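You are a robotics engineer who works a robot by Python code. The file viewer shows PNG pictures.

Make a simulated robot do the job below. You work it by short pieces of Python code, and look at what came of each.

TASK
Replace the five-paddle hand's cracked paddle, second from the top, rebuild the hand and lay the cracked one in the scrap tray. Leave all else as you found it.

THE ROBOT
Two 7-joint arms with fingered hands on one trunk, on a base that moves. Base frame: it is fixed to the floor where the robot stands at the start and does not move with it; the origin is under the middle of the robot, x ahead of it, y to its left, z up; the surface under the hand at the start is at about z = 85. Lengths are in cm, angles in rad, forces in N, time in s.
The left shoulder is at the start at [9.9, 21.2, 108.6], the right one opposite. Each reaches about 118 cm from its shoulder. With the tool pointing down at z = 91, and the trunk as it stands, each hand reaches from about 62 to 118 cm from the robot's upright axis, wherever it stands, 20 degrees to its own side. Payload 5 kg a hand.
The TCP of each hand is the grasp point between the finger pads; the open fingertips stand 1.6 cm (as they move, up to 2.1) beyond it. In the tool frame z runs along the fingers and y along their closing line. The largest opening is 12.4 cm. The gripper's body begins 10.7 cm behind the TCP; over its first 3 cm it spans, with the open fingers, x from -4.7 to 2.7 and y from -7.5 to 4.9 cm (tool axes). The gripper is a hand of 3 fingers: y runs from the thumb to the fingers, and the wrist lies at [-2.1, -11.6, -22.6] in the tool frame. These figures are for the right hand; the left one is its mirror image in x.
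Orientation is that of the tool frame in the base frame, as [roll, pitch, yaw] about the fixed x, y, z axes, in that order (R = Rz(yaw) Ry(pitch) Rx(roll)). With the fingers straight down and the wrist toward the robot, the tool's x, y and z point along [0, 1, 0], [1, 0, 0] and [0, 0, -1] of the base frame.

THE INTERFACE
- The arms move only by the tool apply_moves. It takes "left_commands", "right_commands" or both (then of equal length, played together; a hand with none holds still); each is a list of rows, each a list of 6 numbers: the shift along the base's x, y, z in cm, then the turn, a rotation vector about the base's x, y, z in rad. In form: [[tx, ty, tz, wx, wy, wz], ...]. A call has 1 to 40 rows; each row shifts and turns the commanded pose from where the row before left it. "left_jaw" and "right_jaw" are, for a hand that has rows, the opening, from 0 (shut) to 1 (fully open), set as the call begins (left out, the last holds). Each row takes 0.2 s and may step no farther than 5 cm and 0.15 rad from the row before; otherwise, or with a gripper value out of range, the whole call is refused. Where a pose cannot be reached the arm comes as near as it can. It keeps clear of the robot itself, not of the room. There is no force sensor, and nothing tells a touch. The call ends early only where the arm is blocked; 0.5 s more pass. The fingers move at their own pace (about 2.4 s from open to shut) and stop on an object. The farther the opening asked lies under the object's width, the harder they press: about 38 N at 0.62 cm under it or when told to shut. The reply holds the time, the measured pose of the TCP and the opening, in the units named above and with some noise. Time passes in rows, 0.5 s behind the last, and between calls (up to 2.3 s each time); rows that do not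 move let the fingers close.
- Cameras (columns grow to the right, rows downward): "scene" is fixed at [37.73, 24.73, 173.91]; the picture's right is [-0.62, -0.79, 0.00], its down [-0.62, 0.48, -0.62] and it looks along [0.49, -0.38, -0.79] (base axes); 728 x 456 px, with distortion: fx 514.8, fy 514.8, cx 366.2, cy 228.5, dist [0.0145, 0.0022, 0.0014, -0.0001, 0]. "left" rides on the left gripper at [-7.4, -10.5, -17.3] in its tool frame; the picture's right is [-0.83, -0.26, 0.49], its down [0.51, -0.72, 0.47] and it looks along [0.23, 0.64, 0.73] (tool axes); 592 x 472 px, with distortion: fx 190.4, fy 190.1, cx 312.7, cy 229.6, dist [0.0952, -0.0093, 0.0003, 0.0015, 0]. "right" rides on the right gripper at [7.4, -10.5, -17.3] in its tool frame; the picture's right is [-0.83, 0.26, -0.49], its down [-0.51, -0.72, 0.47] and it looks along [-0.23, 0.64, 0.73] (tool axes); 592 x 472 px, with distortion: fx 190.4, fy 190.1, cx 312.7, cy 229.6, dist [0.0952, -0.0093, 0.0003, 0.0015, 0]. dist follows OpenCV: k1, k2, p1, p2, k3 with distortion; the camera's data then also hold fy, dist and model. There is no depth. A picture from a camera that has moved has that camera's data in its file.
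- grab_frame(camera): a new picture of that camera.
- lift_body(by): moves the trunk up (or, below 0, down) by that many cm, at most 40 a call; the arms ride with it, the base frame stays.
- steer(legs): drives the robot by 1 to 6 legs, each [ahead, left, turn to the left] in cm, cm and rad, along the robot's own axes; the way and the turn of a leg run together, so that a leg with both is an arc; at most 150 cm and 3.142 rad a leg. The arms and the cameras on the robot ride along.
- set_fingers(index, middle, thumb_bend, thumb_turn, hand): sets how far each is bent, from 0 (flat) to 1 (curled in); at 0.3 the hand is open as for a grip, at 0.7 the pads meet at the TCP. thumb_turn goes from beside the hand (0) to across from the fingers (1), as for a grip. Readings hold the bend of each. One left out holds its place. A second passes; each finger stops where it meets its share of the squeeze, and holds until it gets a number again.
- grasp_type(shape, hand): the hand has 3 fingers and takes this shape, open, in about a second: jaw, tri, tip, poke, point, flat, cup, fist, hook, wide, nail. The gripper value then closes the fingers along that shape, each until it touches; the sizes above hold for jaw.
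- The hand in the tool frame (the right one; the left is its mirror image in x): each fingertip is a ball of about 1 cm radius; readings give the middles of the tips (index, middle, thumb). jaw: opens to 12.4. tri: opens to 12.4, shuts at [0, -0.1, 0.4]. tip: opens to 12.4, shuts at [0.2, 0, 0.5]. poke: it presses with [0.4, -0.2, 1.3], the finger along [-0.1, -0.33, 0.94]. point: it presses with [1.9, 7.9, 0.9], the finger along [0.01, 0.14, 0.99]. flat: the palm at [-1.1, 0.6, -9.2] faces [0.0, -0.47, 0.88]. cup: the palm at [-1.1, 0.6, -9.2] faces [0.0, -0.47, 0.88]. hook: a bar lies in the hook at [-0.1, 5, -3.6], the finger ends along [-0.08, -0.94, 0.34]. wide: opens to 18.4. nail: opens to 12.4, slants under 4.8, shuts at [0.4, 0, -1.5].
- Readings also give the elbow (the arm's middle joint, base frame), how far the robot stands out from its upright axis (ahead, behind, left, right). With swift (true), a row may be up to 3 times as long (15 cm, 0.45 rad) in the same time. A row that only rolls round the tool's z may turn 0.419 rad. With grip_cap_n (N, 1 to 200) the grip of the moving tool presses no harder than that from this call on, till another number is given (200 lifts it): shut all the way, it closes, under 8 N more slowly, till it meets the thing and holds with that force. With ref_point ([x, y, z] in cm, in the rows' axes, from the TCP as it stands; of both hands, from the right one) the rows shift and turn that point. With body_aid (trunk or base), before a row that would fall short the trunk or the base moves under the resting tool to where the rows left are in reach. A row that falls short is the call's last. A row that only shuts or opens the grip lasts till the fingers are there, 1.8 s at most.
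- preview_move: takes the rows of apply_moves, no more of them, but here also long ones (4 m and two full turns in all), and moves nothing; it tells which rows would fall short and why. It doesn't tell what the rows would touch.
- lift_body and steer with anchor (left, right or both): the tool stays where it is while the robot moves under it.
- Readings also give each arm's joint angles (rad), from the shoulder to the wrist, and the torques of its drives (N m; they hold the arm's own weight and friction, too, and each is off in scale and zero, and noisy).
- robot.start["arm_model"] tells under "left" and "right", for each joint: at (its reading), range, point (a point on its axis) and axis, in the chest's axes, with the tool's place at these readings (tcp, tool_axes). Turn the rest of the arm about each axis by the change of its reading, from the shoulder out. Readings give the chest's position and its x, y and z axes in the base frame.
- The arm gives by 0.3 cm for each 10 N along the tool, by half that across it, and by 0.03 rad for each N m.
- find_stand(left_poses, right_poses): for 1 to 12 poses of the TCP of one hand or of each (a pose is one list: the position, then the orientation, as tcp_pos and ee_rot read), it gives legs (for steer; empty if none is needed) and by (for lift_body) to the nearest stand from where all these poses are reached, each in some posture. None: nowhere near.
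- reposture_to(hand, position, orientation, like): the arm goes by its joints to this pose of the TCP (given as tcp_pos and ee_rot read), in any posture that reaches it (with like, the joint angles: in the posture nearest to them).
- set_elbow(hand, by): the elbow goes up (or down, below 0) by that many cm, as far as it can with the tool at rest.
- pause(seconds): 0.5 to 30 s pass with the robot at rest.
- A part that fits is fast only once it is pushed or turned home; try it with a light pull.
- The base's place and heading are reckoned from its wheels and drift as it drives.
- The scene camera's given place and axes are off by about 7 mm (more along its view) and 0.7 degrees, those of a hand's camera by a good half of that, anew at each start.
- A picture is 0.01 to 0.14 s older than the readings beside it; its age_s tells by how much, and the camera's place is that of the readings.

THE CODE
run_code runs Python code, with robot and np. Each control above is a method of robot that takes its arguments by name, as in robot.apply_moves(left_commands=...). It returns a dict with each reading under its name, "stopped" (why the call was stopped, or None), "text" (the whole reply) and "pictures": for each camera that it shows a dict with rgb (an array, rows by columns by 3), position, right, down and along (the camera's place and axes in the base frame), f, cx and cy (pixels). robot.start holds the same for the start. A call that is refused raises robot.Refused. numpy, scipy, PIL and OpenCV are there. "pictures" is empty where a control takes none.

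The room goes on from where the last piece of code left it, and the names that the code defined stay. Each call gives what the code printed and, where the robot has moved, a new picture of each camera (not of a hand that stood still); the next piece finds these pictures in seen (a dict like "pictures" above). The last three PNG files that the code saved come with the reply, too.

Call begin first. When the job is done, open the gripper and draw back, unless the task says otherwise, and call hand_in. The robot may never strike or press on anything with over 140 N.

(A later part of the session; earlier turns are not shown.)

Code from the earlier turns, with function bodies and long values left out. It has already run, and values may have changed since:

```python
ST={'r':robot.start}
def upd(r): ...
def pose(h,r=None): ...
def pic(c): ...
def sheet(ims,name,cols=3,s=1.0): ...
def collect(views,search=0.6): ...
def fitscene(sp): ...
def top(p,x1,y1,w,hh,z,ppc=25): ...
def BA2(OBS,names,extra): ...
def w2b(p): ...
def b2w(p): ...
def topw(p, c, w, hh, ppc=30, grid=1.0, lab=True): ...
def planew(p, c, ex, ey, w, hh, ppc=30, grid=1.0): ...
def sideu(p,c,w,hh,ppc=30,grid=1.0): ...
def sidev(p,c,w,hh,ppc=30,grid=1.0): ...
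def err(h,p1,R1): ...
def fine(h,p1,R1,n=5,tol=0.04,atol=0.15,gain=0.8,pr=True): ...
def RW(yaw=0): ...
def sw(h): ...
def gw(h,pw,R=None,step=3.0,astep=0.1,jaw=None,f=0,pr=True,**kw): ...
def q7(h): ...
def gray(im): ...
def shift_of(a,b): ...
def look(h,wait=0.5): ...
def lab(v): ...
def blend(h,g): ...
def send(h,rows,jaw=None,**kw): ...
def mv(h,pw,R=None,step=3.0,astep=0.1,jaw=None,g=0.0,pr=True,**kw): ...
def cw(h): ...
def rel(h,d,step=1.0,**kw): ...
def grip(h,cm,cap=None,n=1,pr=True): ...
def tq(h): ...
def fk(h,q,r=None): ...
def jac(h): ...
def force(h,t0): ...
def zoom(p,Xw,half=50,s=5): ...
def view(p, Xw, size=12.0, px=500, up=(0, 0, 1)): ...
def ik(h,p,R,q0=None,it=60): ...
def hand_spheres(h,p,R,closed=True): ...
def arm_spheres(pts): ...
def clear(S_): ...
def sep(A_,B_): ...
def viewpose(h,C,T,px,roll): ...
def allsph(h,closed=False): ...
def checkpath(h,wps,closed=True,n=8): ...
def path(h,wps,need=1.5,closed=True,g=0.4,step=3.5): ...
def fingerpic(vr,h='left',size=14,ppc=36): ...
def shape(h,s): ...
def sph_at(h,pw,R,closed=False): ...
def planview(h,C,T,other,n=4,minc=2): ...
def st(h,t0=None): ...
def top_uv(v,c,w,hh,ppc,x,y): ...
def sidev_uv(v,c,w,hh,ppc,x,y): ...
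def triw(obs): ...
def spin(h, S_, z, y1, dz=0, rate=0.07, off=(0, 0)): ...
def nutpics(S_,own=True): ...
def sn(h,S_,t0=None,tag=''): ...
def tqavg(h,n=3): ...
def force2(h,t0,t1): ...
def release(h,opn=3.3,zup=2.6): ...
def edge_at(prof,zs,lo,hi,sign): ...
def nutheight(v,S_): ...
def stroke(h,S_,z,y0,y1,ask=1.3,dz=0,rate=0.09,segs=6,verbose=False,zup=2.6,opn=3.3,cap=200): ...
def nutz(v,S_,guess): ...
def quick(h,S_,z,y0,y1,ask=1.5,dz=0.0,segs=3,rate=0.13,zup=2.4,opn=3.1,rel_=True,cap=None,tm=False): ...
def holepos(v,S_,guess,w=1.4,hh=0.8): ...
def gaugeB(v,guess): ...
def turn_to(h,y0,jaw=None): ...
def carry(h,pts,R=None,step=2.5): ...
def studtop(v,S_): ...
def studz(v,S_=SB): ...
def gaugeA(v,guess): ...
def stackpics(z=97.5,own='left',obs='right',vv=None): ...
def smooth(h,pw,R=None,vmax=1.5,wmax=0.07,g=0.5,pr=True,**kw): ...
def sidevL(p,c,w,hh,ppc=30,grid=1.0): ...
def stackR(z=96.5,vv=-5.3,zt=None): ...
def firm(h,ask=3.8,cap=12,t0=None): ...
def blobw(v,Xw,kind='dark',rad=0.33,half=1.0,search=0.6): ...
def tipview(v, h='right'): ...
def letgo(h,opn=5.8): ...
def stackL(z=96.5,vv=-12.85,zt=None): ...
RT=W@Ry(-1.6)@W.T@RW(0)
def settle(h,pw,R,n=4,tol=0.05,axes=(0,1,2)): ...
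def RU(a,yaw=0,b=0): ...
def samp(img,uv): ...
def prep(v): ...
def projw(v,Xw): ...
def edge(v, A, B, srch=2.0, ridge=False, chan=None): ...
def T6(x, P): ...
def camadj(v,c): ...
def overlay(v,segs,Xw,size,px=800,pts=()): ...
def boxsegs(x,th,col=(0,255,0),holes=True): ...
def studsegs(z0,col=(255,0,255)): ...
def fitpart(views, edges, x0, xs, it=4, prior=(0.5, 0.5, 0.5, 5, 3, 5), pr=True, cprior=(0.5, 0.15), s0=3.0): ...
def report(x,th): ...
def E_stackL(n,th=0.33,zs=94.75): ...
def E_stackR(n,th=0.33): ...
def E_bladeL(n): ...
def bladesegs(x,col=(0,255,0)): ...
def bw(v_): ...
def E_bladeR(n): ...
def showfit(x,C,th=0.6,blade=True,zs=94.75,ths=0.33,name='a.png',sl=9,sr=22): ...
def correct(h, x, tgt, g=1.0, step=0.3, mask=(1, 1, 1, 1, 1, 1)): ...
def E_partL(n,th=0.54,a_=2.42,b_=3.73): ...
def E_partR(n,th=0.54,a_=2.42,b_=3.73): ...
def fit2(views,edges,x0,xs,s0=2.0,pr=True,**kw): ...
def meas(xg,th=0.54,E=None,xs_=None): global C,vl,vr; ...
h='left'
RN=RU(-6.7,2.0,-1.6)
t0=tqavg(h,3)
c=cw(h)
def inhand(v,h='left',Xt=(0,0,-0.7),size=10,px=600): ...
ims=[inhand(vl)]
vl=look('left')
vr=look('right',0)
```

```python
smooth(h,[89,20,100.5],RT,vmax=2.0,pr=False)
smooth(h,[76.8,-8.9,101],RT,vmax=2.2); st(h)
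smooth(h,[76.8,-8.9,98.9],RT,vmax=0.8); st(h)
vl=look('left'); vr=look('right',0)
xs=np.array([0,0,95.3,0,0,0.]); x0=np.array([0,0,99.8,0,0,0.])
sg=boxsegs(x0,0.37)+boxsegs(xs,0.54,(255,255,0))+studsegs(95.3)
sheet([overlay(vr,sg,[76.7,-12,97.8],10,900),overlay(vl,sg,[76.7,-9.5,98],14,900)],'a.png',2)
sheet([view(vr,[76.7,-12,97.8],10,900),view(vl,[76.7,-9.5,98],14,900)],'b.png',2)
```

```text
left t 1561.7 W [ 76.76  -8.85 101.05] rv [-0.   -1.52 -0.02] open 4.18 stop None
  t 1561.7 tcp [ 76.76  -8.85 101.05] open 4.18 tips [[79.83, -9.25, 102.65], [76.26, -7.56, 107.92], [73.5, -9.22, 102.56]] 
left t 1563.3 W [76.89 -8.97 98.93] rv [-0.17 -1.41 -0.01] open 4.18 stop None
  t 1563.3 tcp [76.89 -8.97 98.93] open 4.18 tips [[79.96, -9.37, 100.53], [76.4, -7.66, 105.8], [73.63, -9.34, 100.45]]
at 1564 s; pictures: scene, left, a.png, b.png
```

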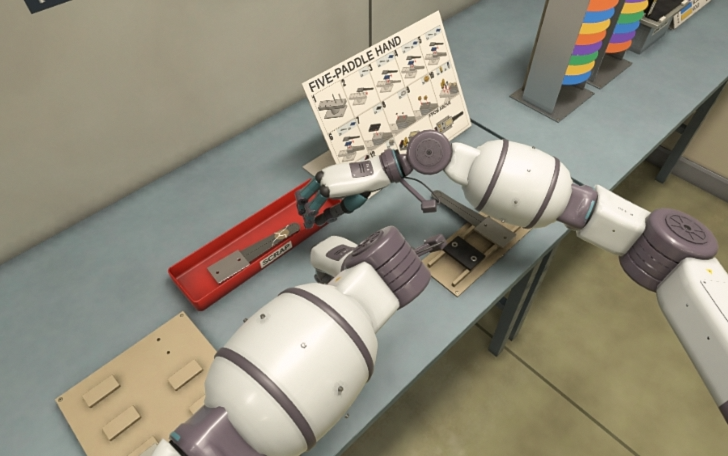

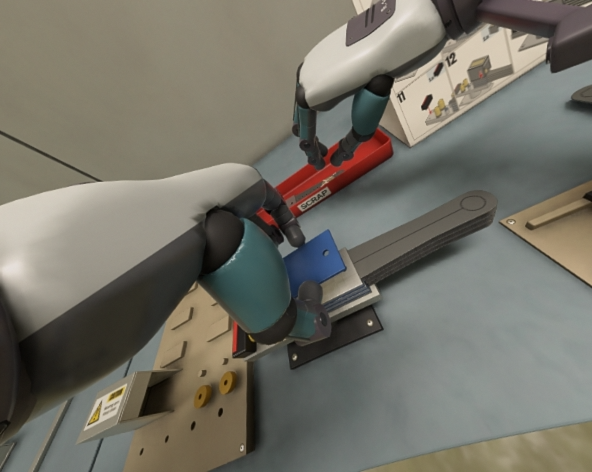

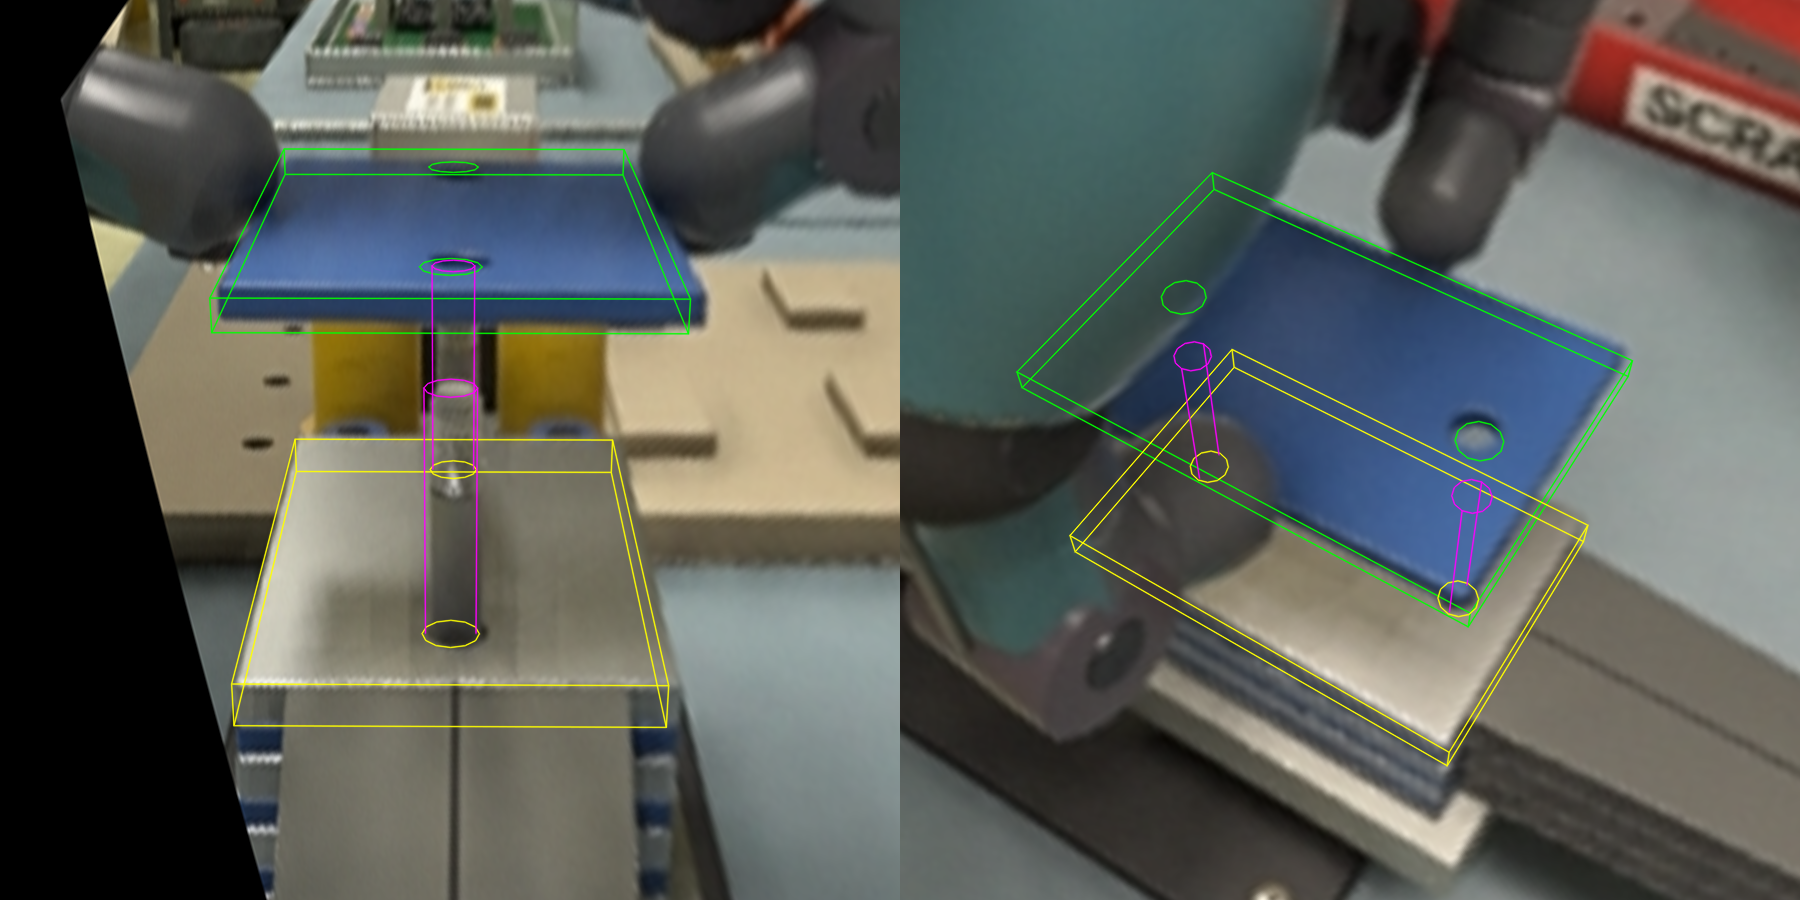

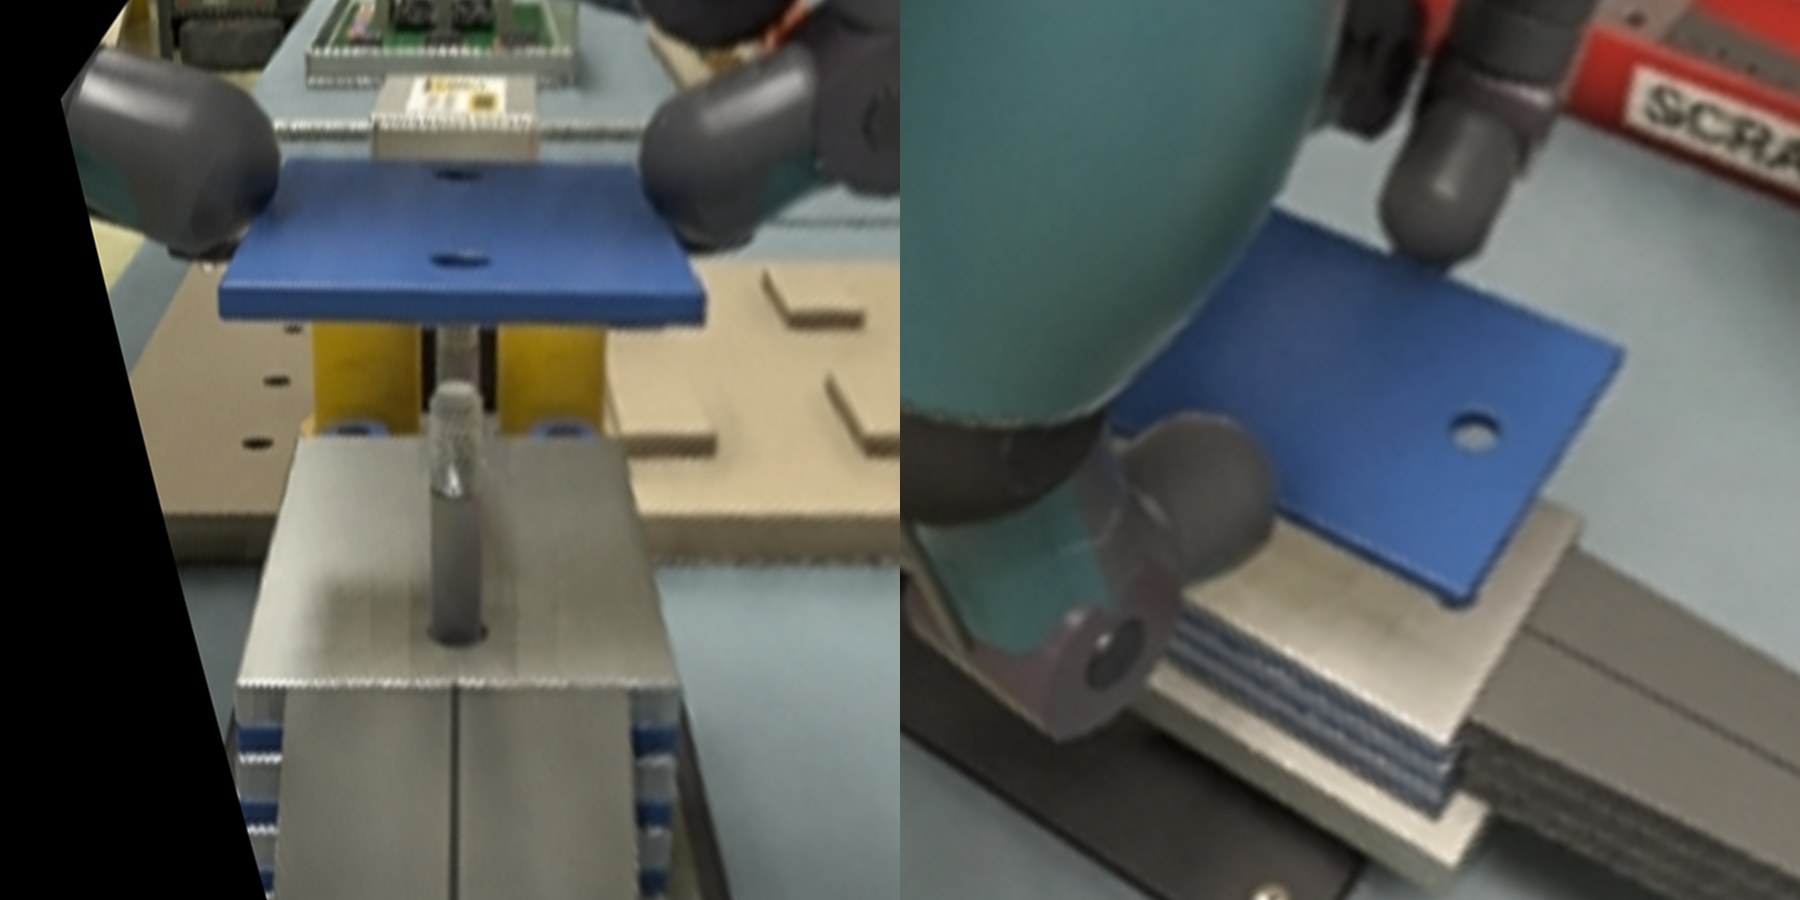

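```python
def E_stackO(n,a_=2.43,b_=3.73):   # observer looks along +v, a paddle is on top
    E=[(n,'s',[s*a_,3.3,-0.02],[s*a_,0.3,-0.02],{}) for s in (1,-1)]+[(n,'s',[s*a_,0,-0.02],[s*a_,-3.3,-0.02],{}) for s in (1,-1)]
    E+=[(n,'s',[s*0.5,-b_,-0.02],[s*2.1,-b_,-0.02],{'ridge':True,'chan':(-.33,-.33,-.33)}) for s in (1,-1)]
    E+=[(n,'s',[s*0.9,b_,0],[s*2.2,b_,0],{'w':0.7}) for s in (1,-1)]
    E+=[(n,'s',[s*0.3,-2.545,0.4],[s*0.3,-2.545,1.5],{}) for s in (1,-1)]
    E+=[(n,'s',[0,-4.2,-0.12],[0,-7,-0.12],{'ridge':True,'w':0.6})]
    return E
def E_partO(n,th=0.37,a_=2.45,b_=3.75,chan=(-1,0,1)):
    k={} if chan is None else {'chan':chan}
    E=[(n,'p',[s*a_,-b_,-0.05],[s*a_,-b_,-th+0.05],k) for s in (1,-1)]
    E+=[(n,'p',[s*a_,-3.5,-0.02],[s*a_,-1.3,-0.02],k) for s in (1,-1)]
    E+=[(n,'p',[s*0.3,-b_,-th],[s*2.2,-b_,-th],k) for s in (1,-1)]+[(n,'p',[s*0.5,b_,0],[s*2.0,b_,0],k) for s in (1,-1)]
    return E
def E_stackOwn(n,a_=2.43,b_=3.73):
    return [(n,'s',[-a_,-0.5,-0.02],[-a_,-3.4,-0.02],{}),(n,'s',[-1.8,-b_,-0.02],[0,-b_,-0.02],{}),(n,'s',[0,-b_,-0.02],[1.7,-b_,-0.02],{}),(n,'s',[0,-4.5,-0.12],[0,-9,-0.12],{'ridge':True})]
def E_partOwn(n,th=0.37,a_=2.45,b_=3.75,chan=(-1,0,1)):
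    k={} if chan is None else {'chan':chan}
    return [(n,'p',[2.2,-b_,-th],[0.2,-b_,-th],k),(n,'p',[-0.2,-b_,-th],[-2.2,-b_,-th],k),(n,'p',[a_,-3.4,0],[a_,-1.2,0],k),(n,'p',[a_,0.7,0],[a_,2,0],k),(n,'p',[-a_,-3.3,-th],[-a_,-0.9,-th],k)]
EE=E_stackO('r')+E_partO('r')+E_stackOwn('l')+E_partOwn('l')
def showfitO(x,C,th=0.37,zs=95.3,ths=0.54,name='a.png'):
    sg=boxsegs(x,th)+boxsegs(np.array([0,0,zs,0,0,0.]),ths,(255,255,0))+studsegs(zs); zc=(x[2]+zs)/2+0.3
    sheet([overlay(C['r'],sg,[76.7,-12,zc],9,900),overlay(C['l'],sg,[76.7,-10,zc],12,900)],name,2)
x,C=fit2({'l':vl,'r':vr},EE,np.array([0.08,0.1,99.8,-1.2,0,0.5]),xs); report(x,0.37); showfitO(x,C)
```

```text
x [ 0.09  0.1  99.6  -1.95  1.88  0.24] sd [0.03 0.03 0.02 0.19 0.32 0.38]
 res px [('rs', 0.4), ('rs', -0.4)]
 hole bottoms: A d=(0.07,0.09) z=99.14   B d=(0.09,0.09) z=99.32   pitch -1.9 roll 1.9 yaw 0.2
at 1564 s; pictures: a.png
```

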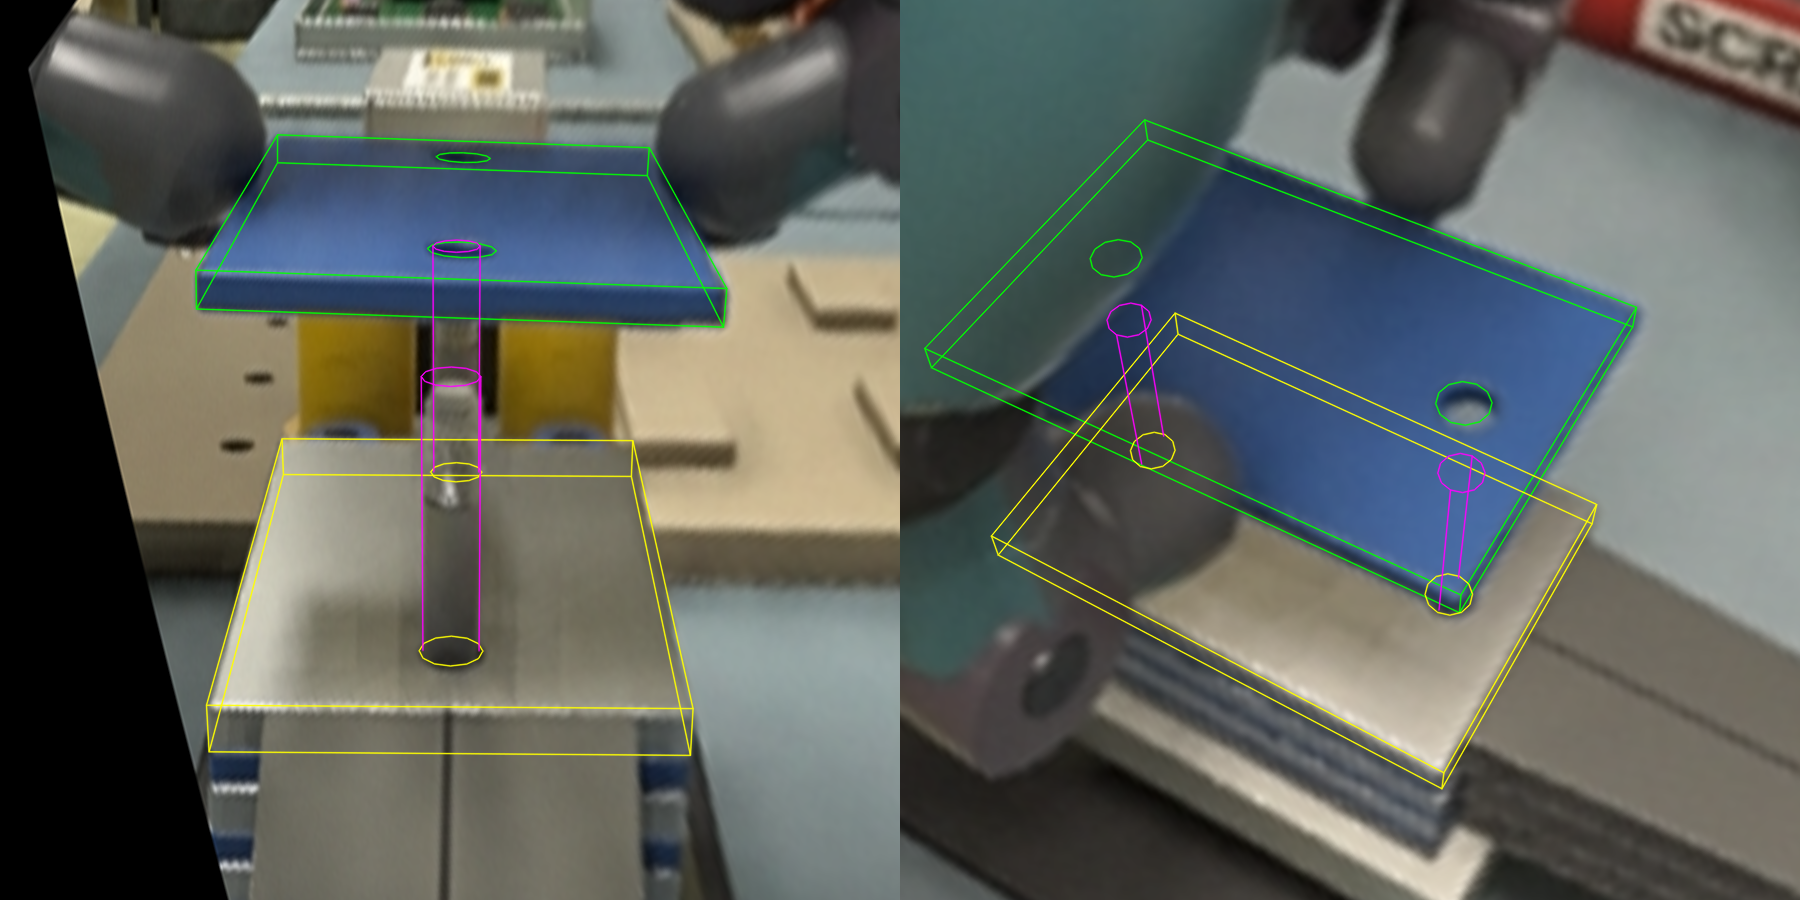

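```python
h='left'; t0=tqavg(h,3)
xg=correct(h,x,[0,0,99.05,0,0.6,0]); st(h,t0); x=meas(xg,0.37); showfitO(x,C)
```

```text
t 1566.7 tcp [76.76 -9.05 98.47] open 4.18 tips [[79.79, -9.53, 100.13], [76.11, -7.98, 105.36], [73.46, -9.44, 99.9]] [0.8 1.  1.1]
 hole bottoms: A d=(-0.01,-0.01) z=98.74   B d=(-0.04,-0.01) z=98.73   pitch 0.1 roll 0.5 yaw -0.3
at 1567 s; pictures: scene, left, a.png
```

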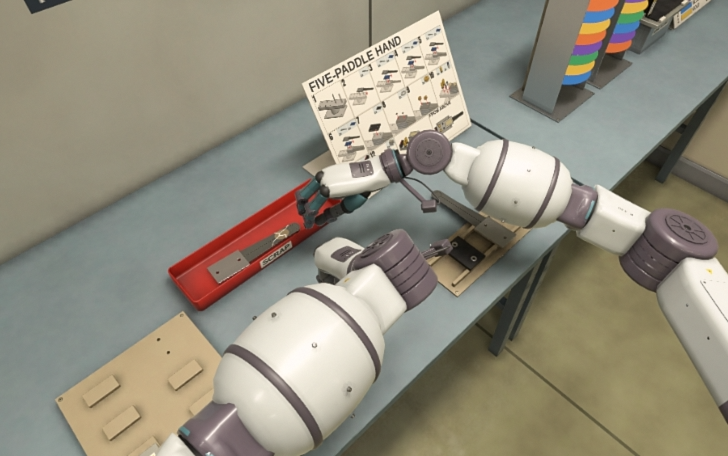

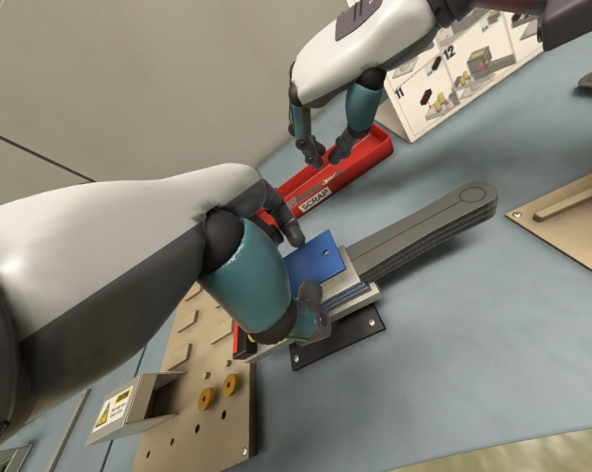

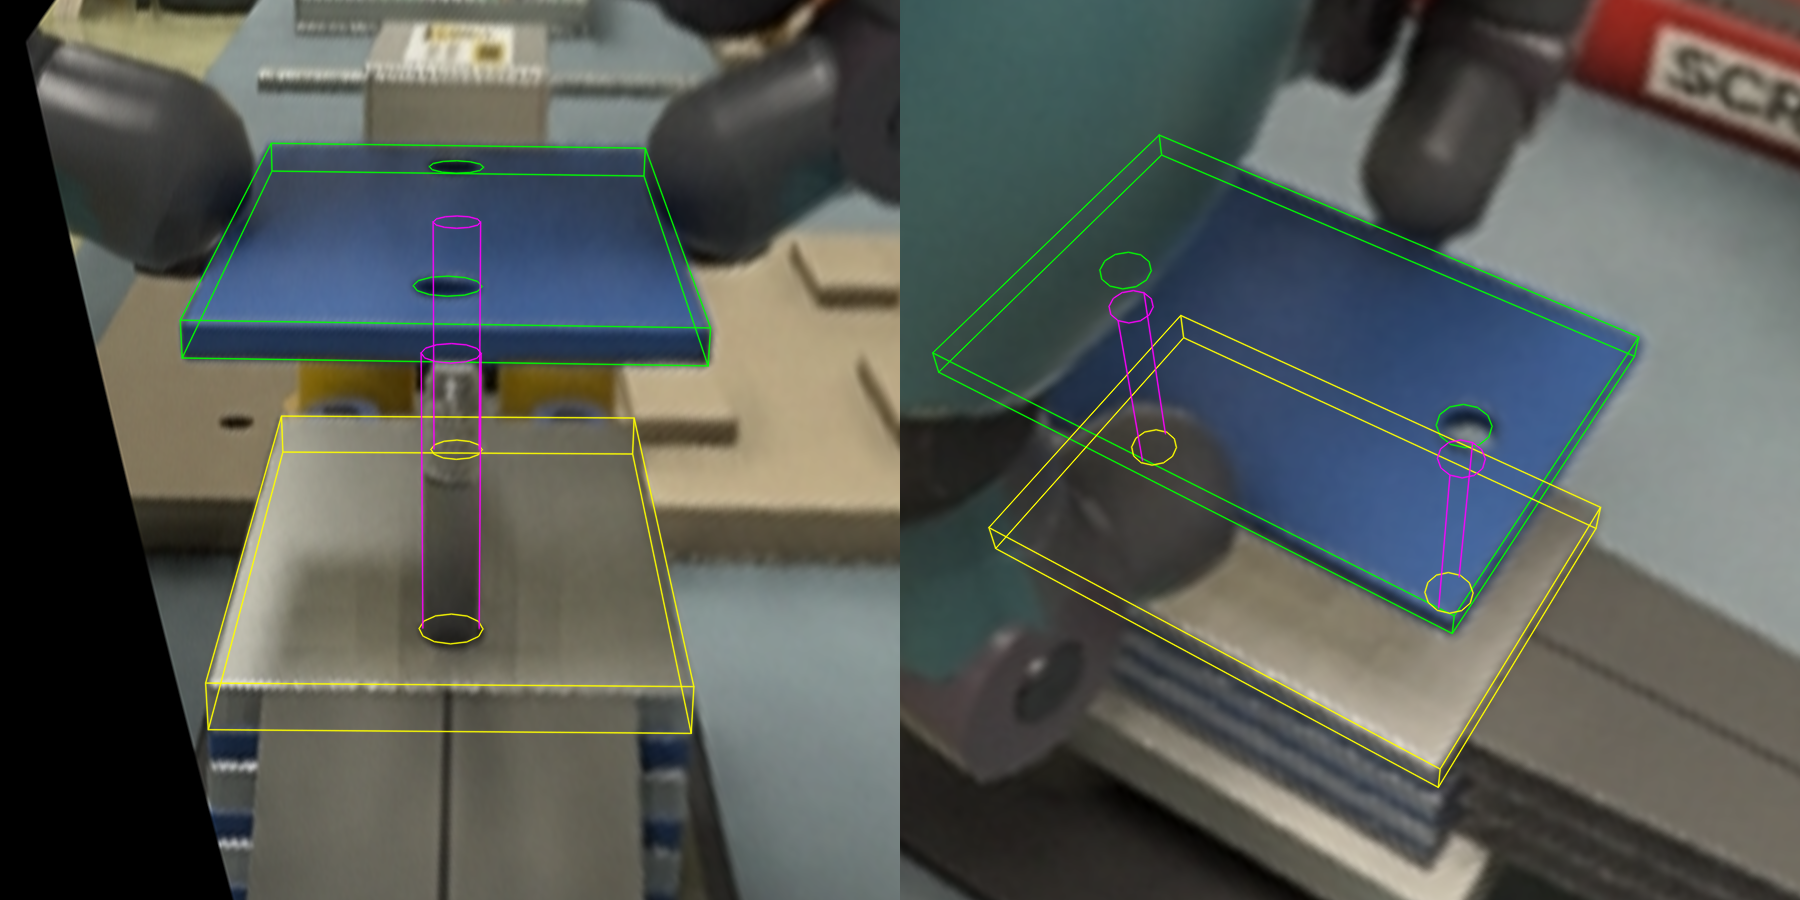

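```python
for k in range(3):
    xg=correct(h,x,[0.0,0,x[2]-0.3,0,0,0],step=0.15,mask=(0.6,0.6,1,0,0,0) if x[2]>98.75 else (0,0,1,0,0,0)); st(h,t0); x=meas(xg,0.37)
    if abs(x[2]-xg[2])>0.15 or abs(x[3])>1.5 or (x[2]>98.6 and max(abs(x[0]),abs(x[1]))>0.1): break
showfitO(x,C)
```

```text
t 1568.8 tcp [76.76 -9.02 98.13] open 4.18 tips [[79.79, -9.5, 99.79], [76.11, -7.95, 105.02], [73.47, -9.41, 99.56]] [-0.5  1.3  0.5]
 hole bottoms: A d=(-0.08,0.06) z=98.37   B d=(-0.11,0.06) z=98.37   pitch 0.0 roll 0.4 yaw -0.3
  t 1570.6 tcp [76.78 -8.97 97.82] open 4.18 tips [[79.81, -9.34, 99.43], [76.13, -7.9, 104.71], [73.49, -9.36, 99.19]] [1.  1.4 1.3]
 hole bottoms: A d=(-0.08,0.06) z=97.88   B d=(0.01,0.06) z=97.90   pitch -0.2 roll 1.5 yaw 1.0
at 1571 s; pictures: scene, left, a.png
```

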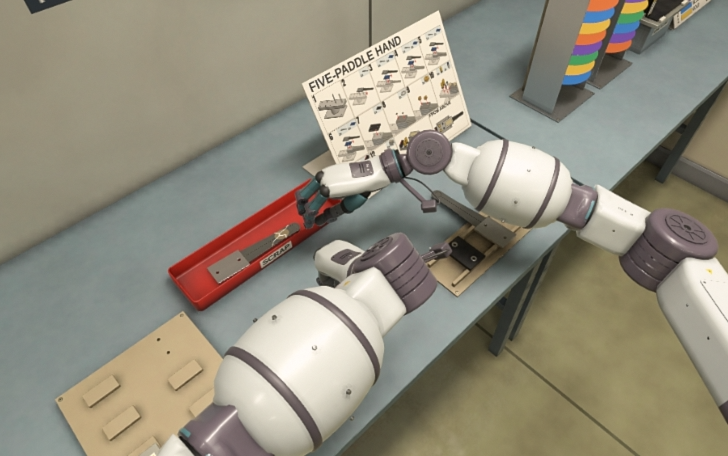

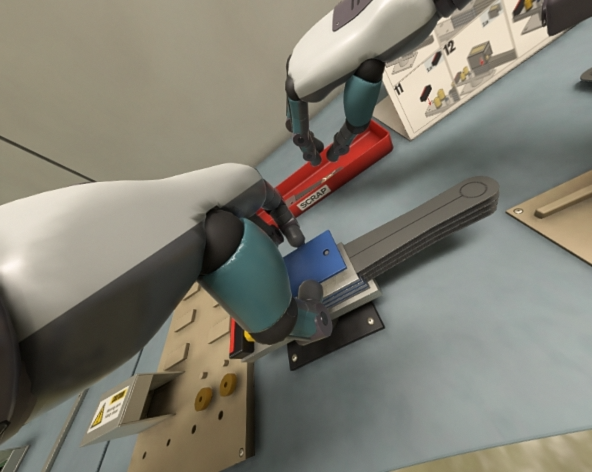

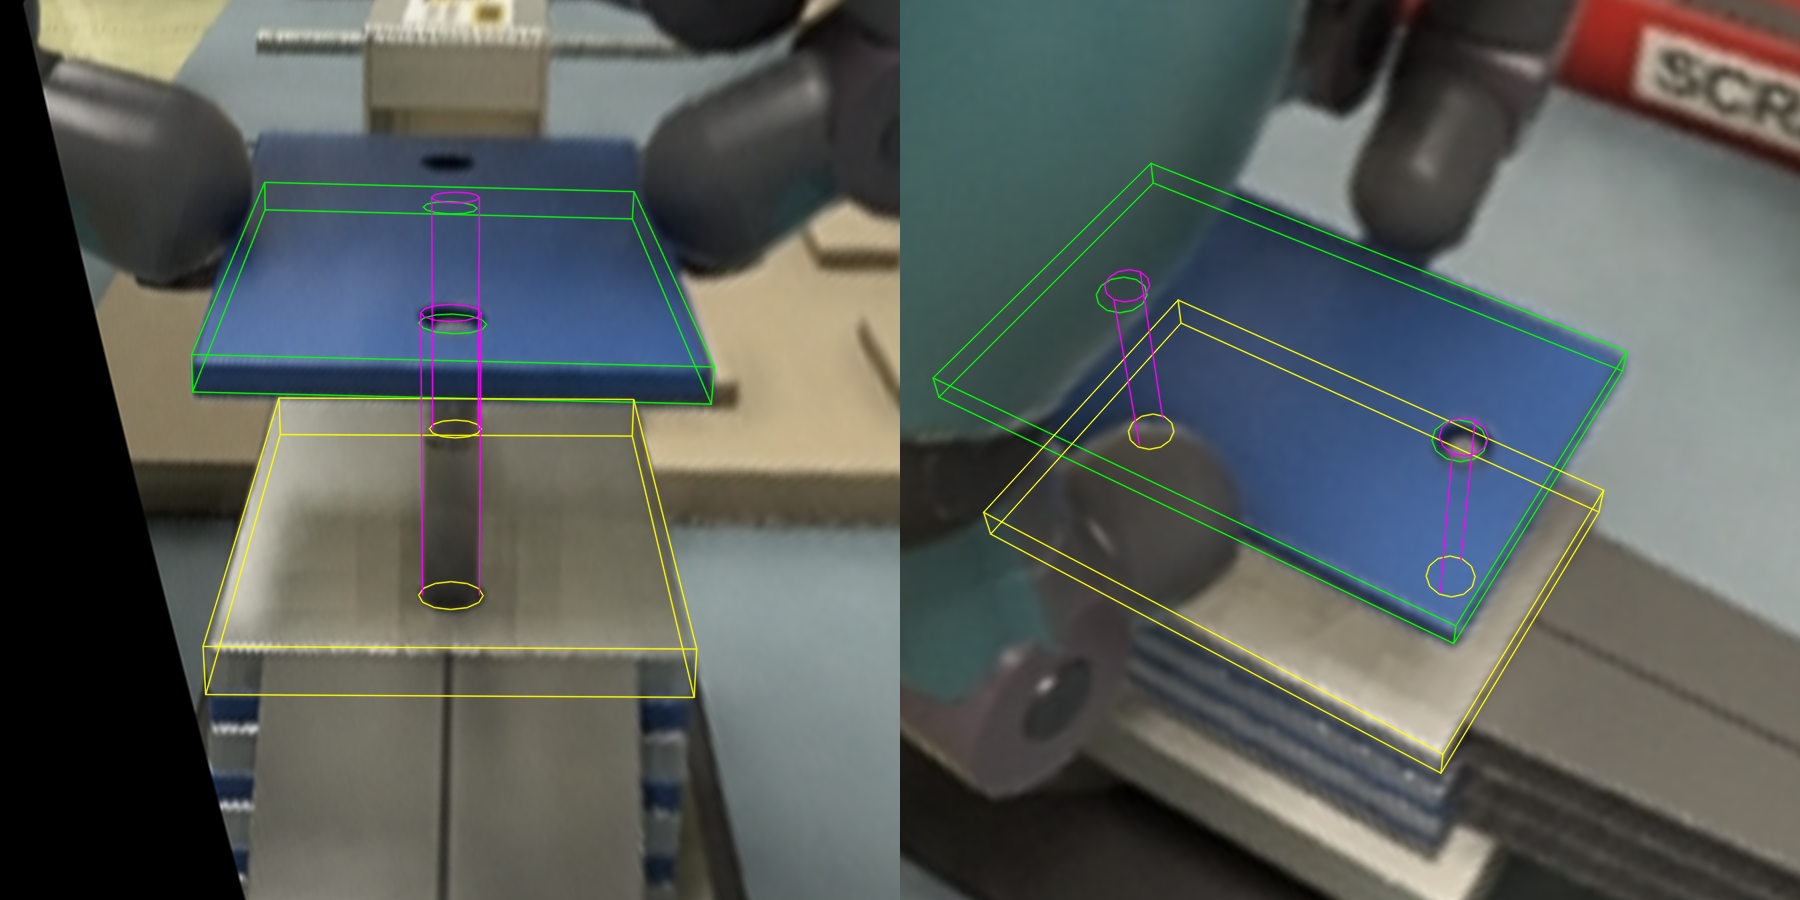

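```python
x,C=fit2({'l':vl,'r':vr},EE,np.array([-0.08,0.05,98.52,4.8,0.5,0.5]),xs); report(x,0.37); showfitO(x,C)
```

```text
x [-0.04  0.01 98.61  5.22  1.48  1.29] sd [0.02 0.03 0.02 0.21 0.38 0.35]
 res px [('rs', 0.7), ('rs', -0.8), ('rs', -0.4), ('rs', -0.7), ('ls', -0.4), ('lp', -0.5)]
 hole bottoms: A d=(-0.10,0.03) z=98.47   B d=(0.00,0.06) z=98.01   pitch 5.2 roll 1.5 yaw 1.3
at 1571 s; pictures: a.png
```

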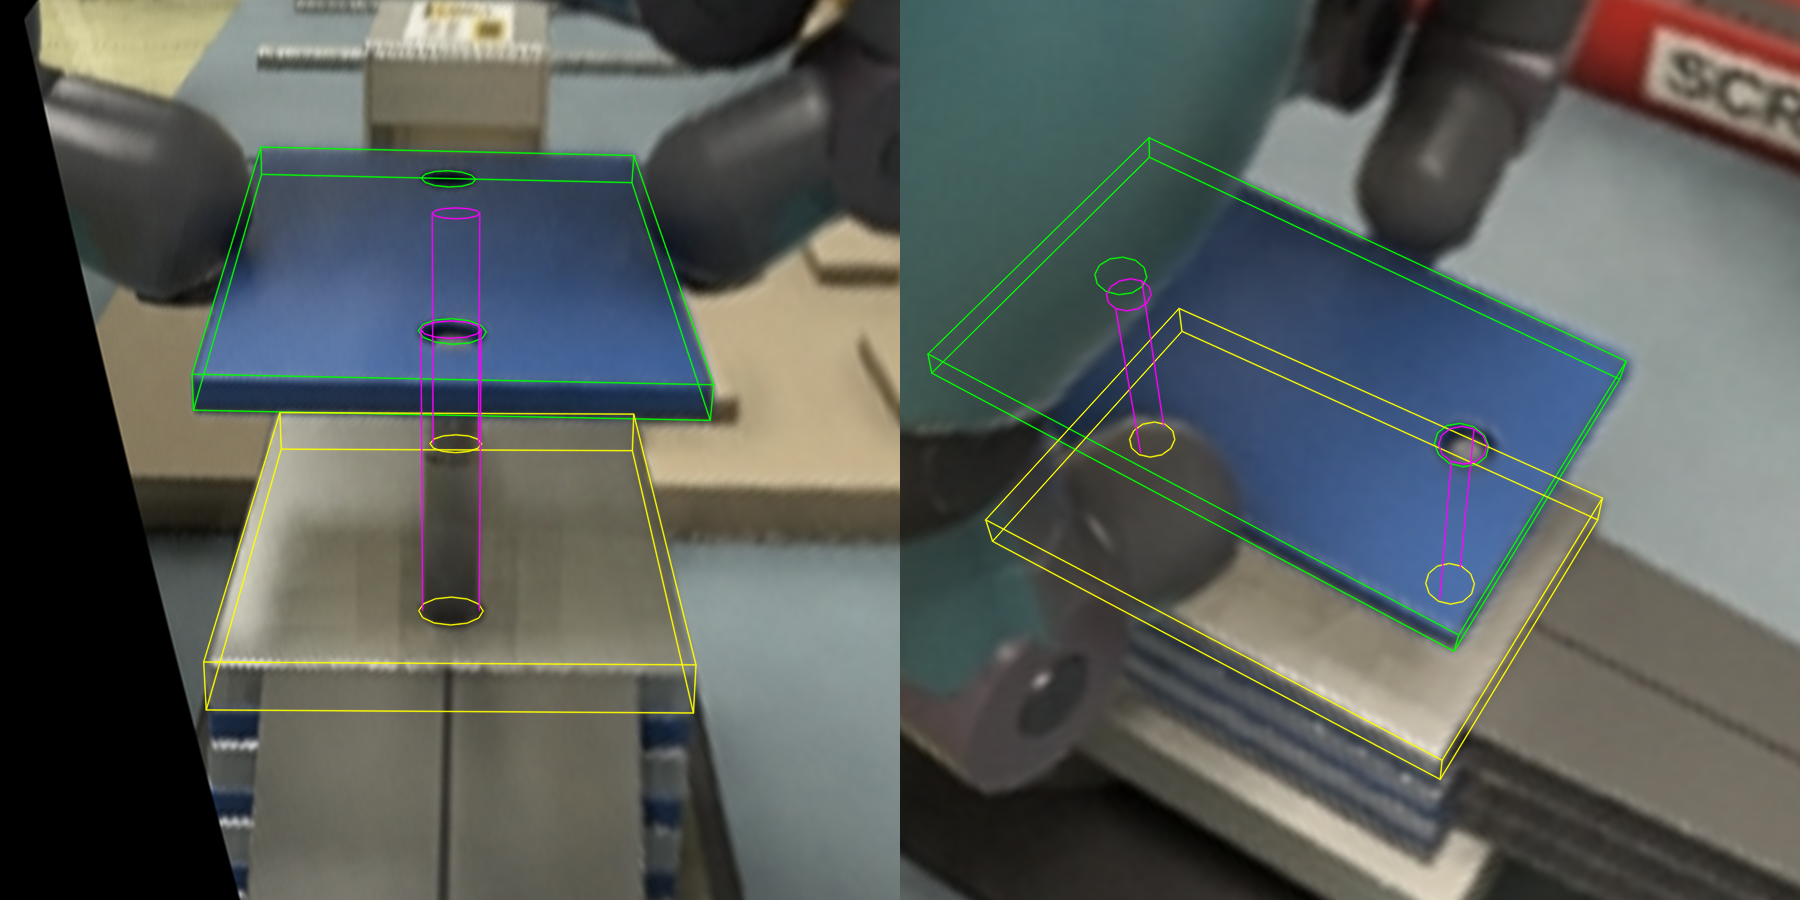

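```python
def meas2(cands,th):
    global vr,vl,C
    vr=look('right',0.5); vl=look('left',0)
    _,C0=fitpart({'l':vl,'r':vr},[e for e in EE if e[1]=='s'],cands[0],xs,s0=3.0,pr=False,it=3)
    best=None
    for xg in cands:
        x_,C_=fitpart(C0,EE,np.array(xg,float),xs,s0=2.0,pr=False,it=3)
        sc=0
        for n,kind,A,B,kw in EE:
            if kind=='p':
                kw={k:v for k,v in kw.items() if k!='w'}; P=T6(x_,[A,B]); uv,nn,g,off=edge(C_[n],P[0],P[1],srch=1.0,**kw); sc+=min(g,0.06)*np.exp(-off**2/0.5)
        if best is None or sc>best[0]: best=(sc,x_,C_)
    sc,x_,C=best; print(' score %.2f'%sc,end=''); report(x_,th); return x_
xg=correct(h,x,[0.04,0,x[2],x[3],0,0.2],step=0.15,mask=(1,0,0,0,0,1)); st(h,t0)
x=meas2([xg,xg-np.array([0,0,0.1,2.5,0,0]),xg-np.array([0,0,0.2,5,0,0])],0.37); showfitO(x,C)
```

```text
t 1572.2 tcp [76.83 -8.98 97.82] open 4.18 tips [[79.85, -9.39, 99.44], [76.17, -7.89, 104.71], [73.53, -9.33, 99.18]] [-1.2  1.  -0.1]
 score 0.71 hole bottoms: A d=(0.00,0.02) z=98.14   B d=(0.00,0.02) z=98.15   pitch -0.2 roll 1.0 yaw 0.0
at 1573 s; pictures: scene, a.png
```

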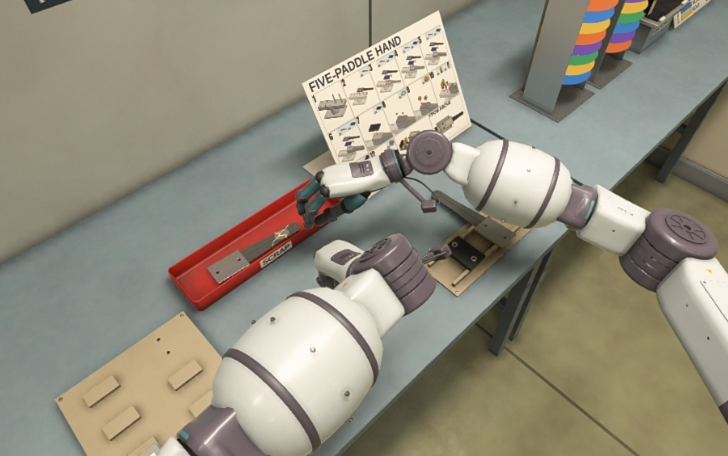

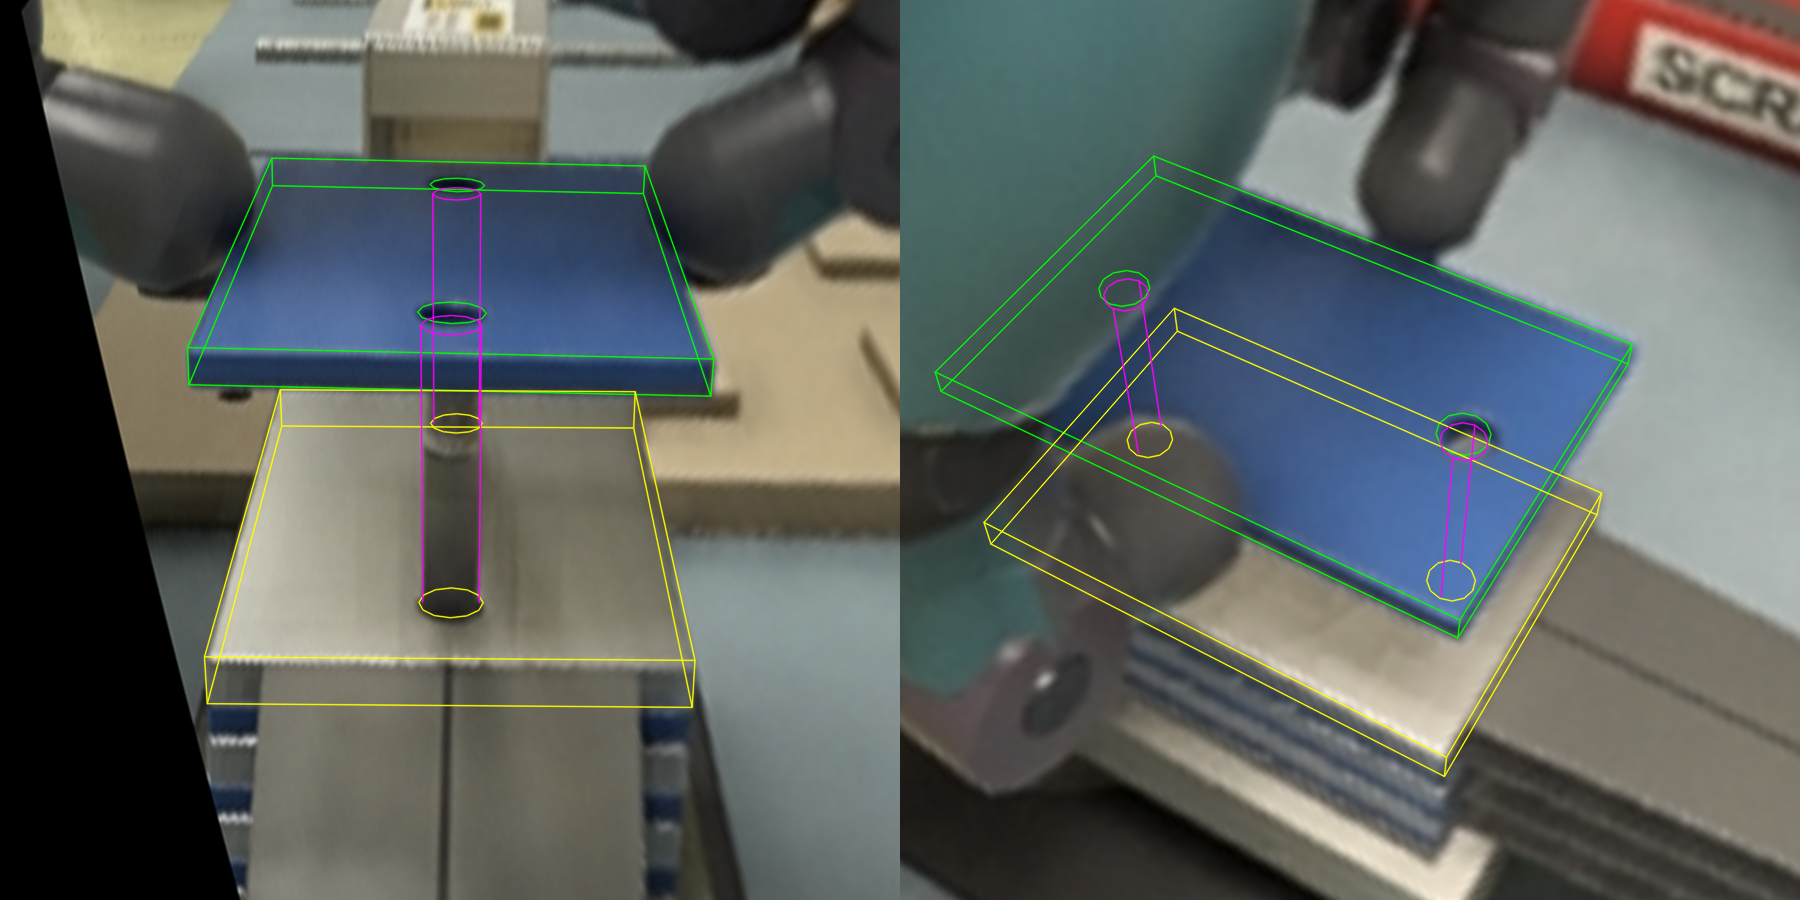

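```python
ims=[]
for k in range(6):
    rel(h,[0,0,-0.4],step=0.2,pr=False); xg=np.array([0,0,x[2]-0.4,0,0.8,0])
    x=meas2([xg,xg+np.array([0,0,0.1,3,0,0]),xg+np.array([0,0,0.1,-3,0,0])],0.37); st(h,t0)
    ims.append(sidev(vr,[76.7,-12.85,97.3],9,7,62,grid=0.5))
    if abs(x[3])>2.5 or abs(x[4])>3.5 or ST['r']['left_opening']<3.9 or force(h,t0)[2]>4: break
sheet(ims,'a.png',3,1.1)
```

```text
score 0.73 hole bottoms: A d=(0.06,0.07) z=97.77   B d=(0.03,0.07) z=97.77   pitch 0.0 roll 1.1 yaw -0.4
  t 1574.0 tcp [76.81 -8.85 97.37] open 4.2 tips [[79.77, -9.39, 98.91], [76.15, -7.76, 104.26], [73.52, -9.19, 98.73]] [-0.  -0.6  0. ]
 score 0.73 hole bottoms: A d=(0.05,-0.01) z=97.30   B d=(0.00,-0.00) z=97.42   pitch -1.3 roll 1.3 yaw -0.5
  t 1575.7 tcp [76.82 -9.02 97.11] open 4.2 tips [[79.78, -9.57, 98.65], [76.17, -7.93, 104.0], [73.53, -9.37, 98.47]] [ 1.2 -1.  -0.6]
 score 0.72 hole bottoms: A d=(0.02,0.01) z=96.87   B d=(-0.02,0.01) z=97.01   pitch -1.6 roll 1.2 yaw -0.5
  t 1577.0 tcp [76.75 -9.01 96.62] open 4.2 tips [[79.72, -9.55, 98.16], [76.1, -7.92, 103.51], [73.46, -9.35, 97.98]] [ 1.4 -1.2 -0.6]
 score 0.72 hole bottoms: A d=(0.07,0.06) z=96.63   B d=(0.03,0.07) z=96.68   pitch -0.5 roll 0.9 yaw -0.4
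  t 1578.5 tcp [76.86 -9.   96.33] open 4.2 tips [[79.82, -9.54, 97.87], [76.2, -7.91, 103.22], [73.56, -9.34, 97.69]] [ 1.7 -1.8 -1. ]
 score 0.69 hole bottoms: A d=(0.07,0.04) z=96.24   B d=(0.02,0.04) z=96.27   pitch -0.4 roll 1.2 yaw -0.5
  t 1580.0 tcp [76.81 -8.84 95.89] open 4.19 tips [[79.77, -9.38, 97.43], [76.15, -7.75, 102.78], [73.52, -9.18, 97.25]] [-0.4 -0.9 -0.8]
 score 0.60 hole bottoms: A d=(-0.07,-0.16) z=95.87   B d=(0.00,-0.16) z=95.98   pitch -1.2 roll 0.9 yaw 0.8
  t 1581.4 tcp [76.88 -8.96 95.47] open 4.19 tips [[79.84, -9.5, 97.01], [76.22, -7.87, 102.36], [73.59, -9.3, 96.83]] [ 2.  -0.9 -1.3]
at 1581 s; pictures: scene, left, a.png
```

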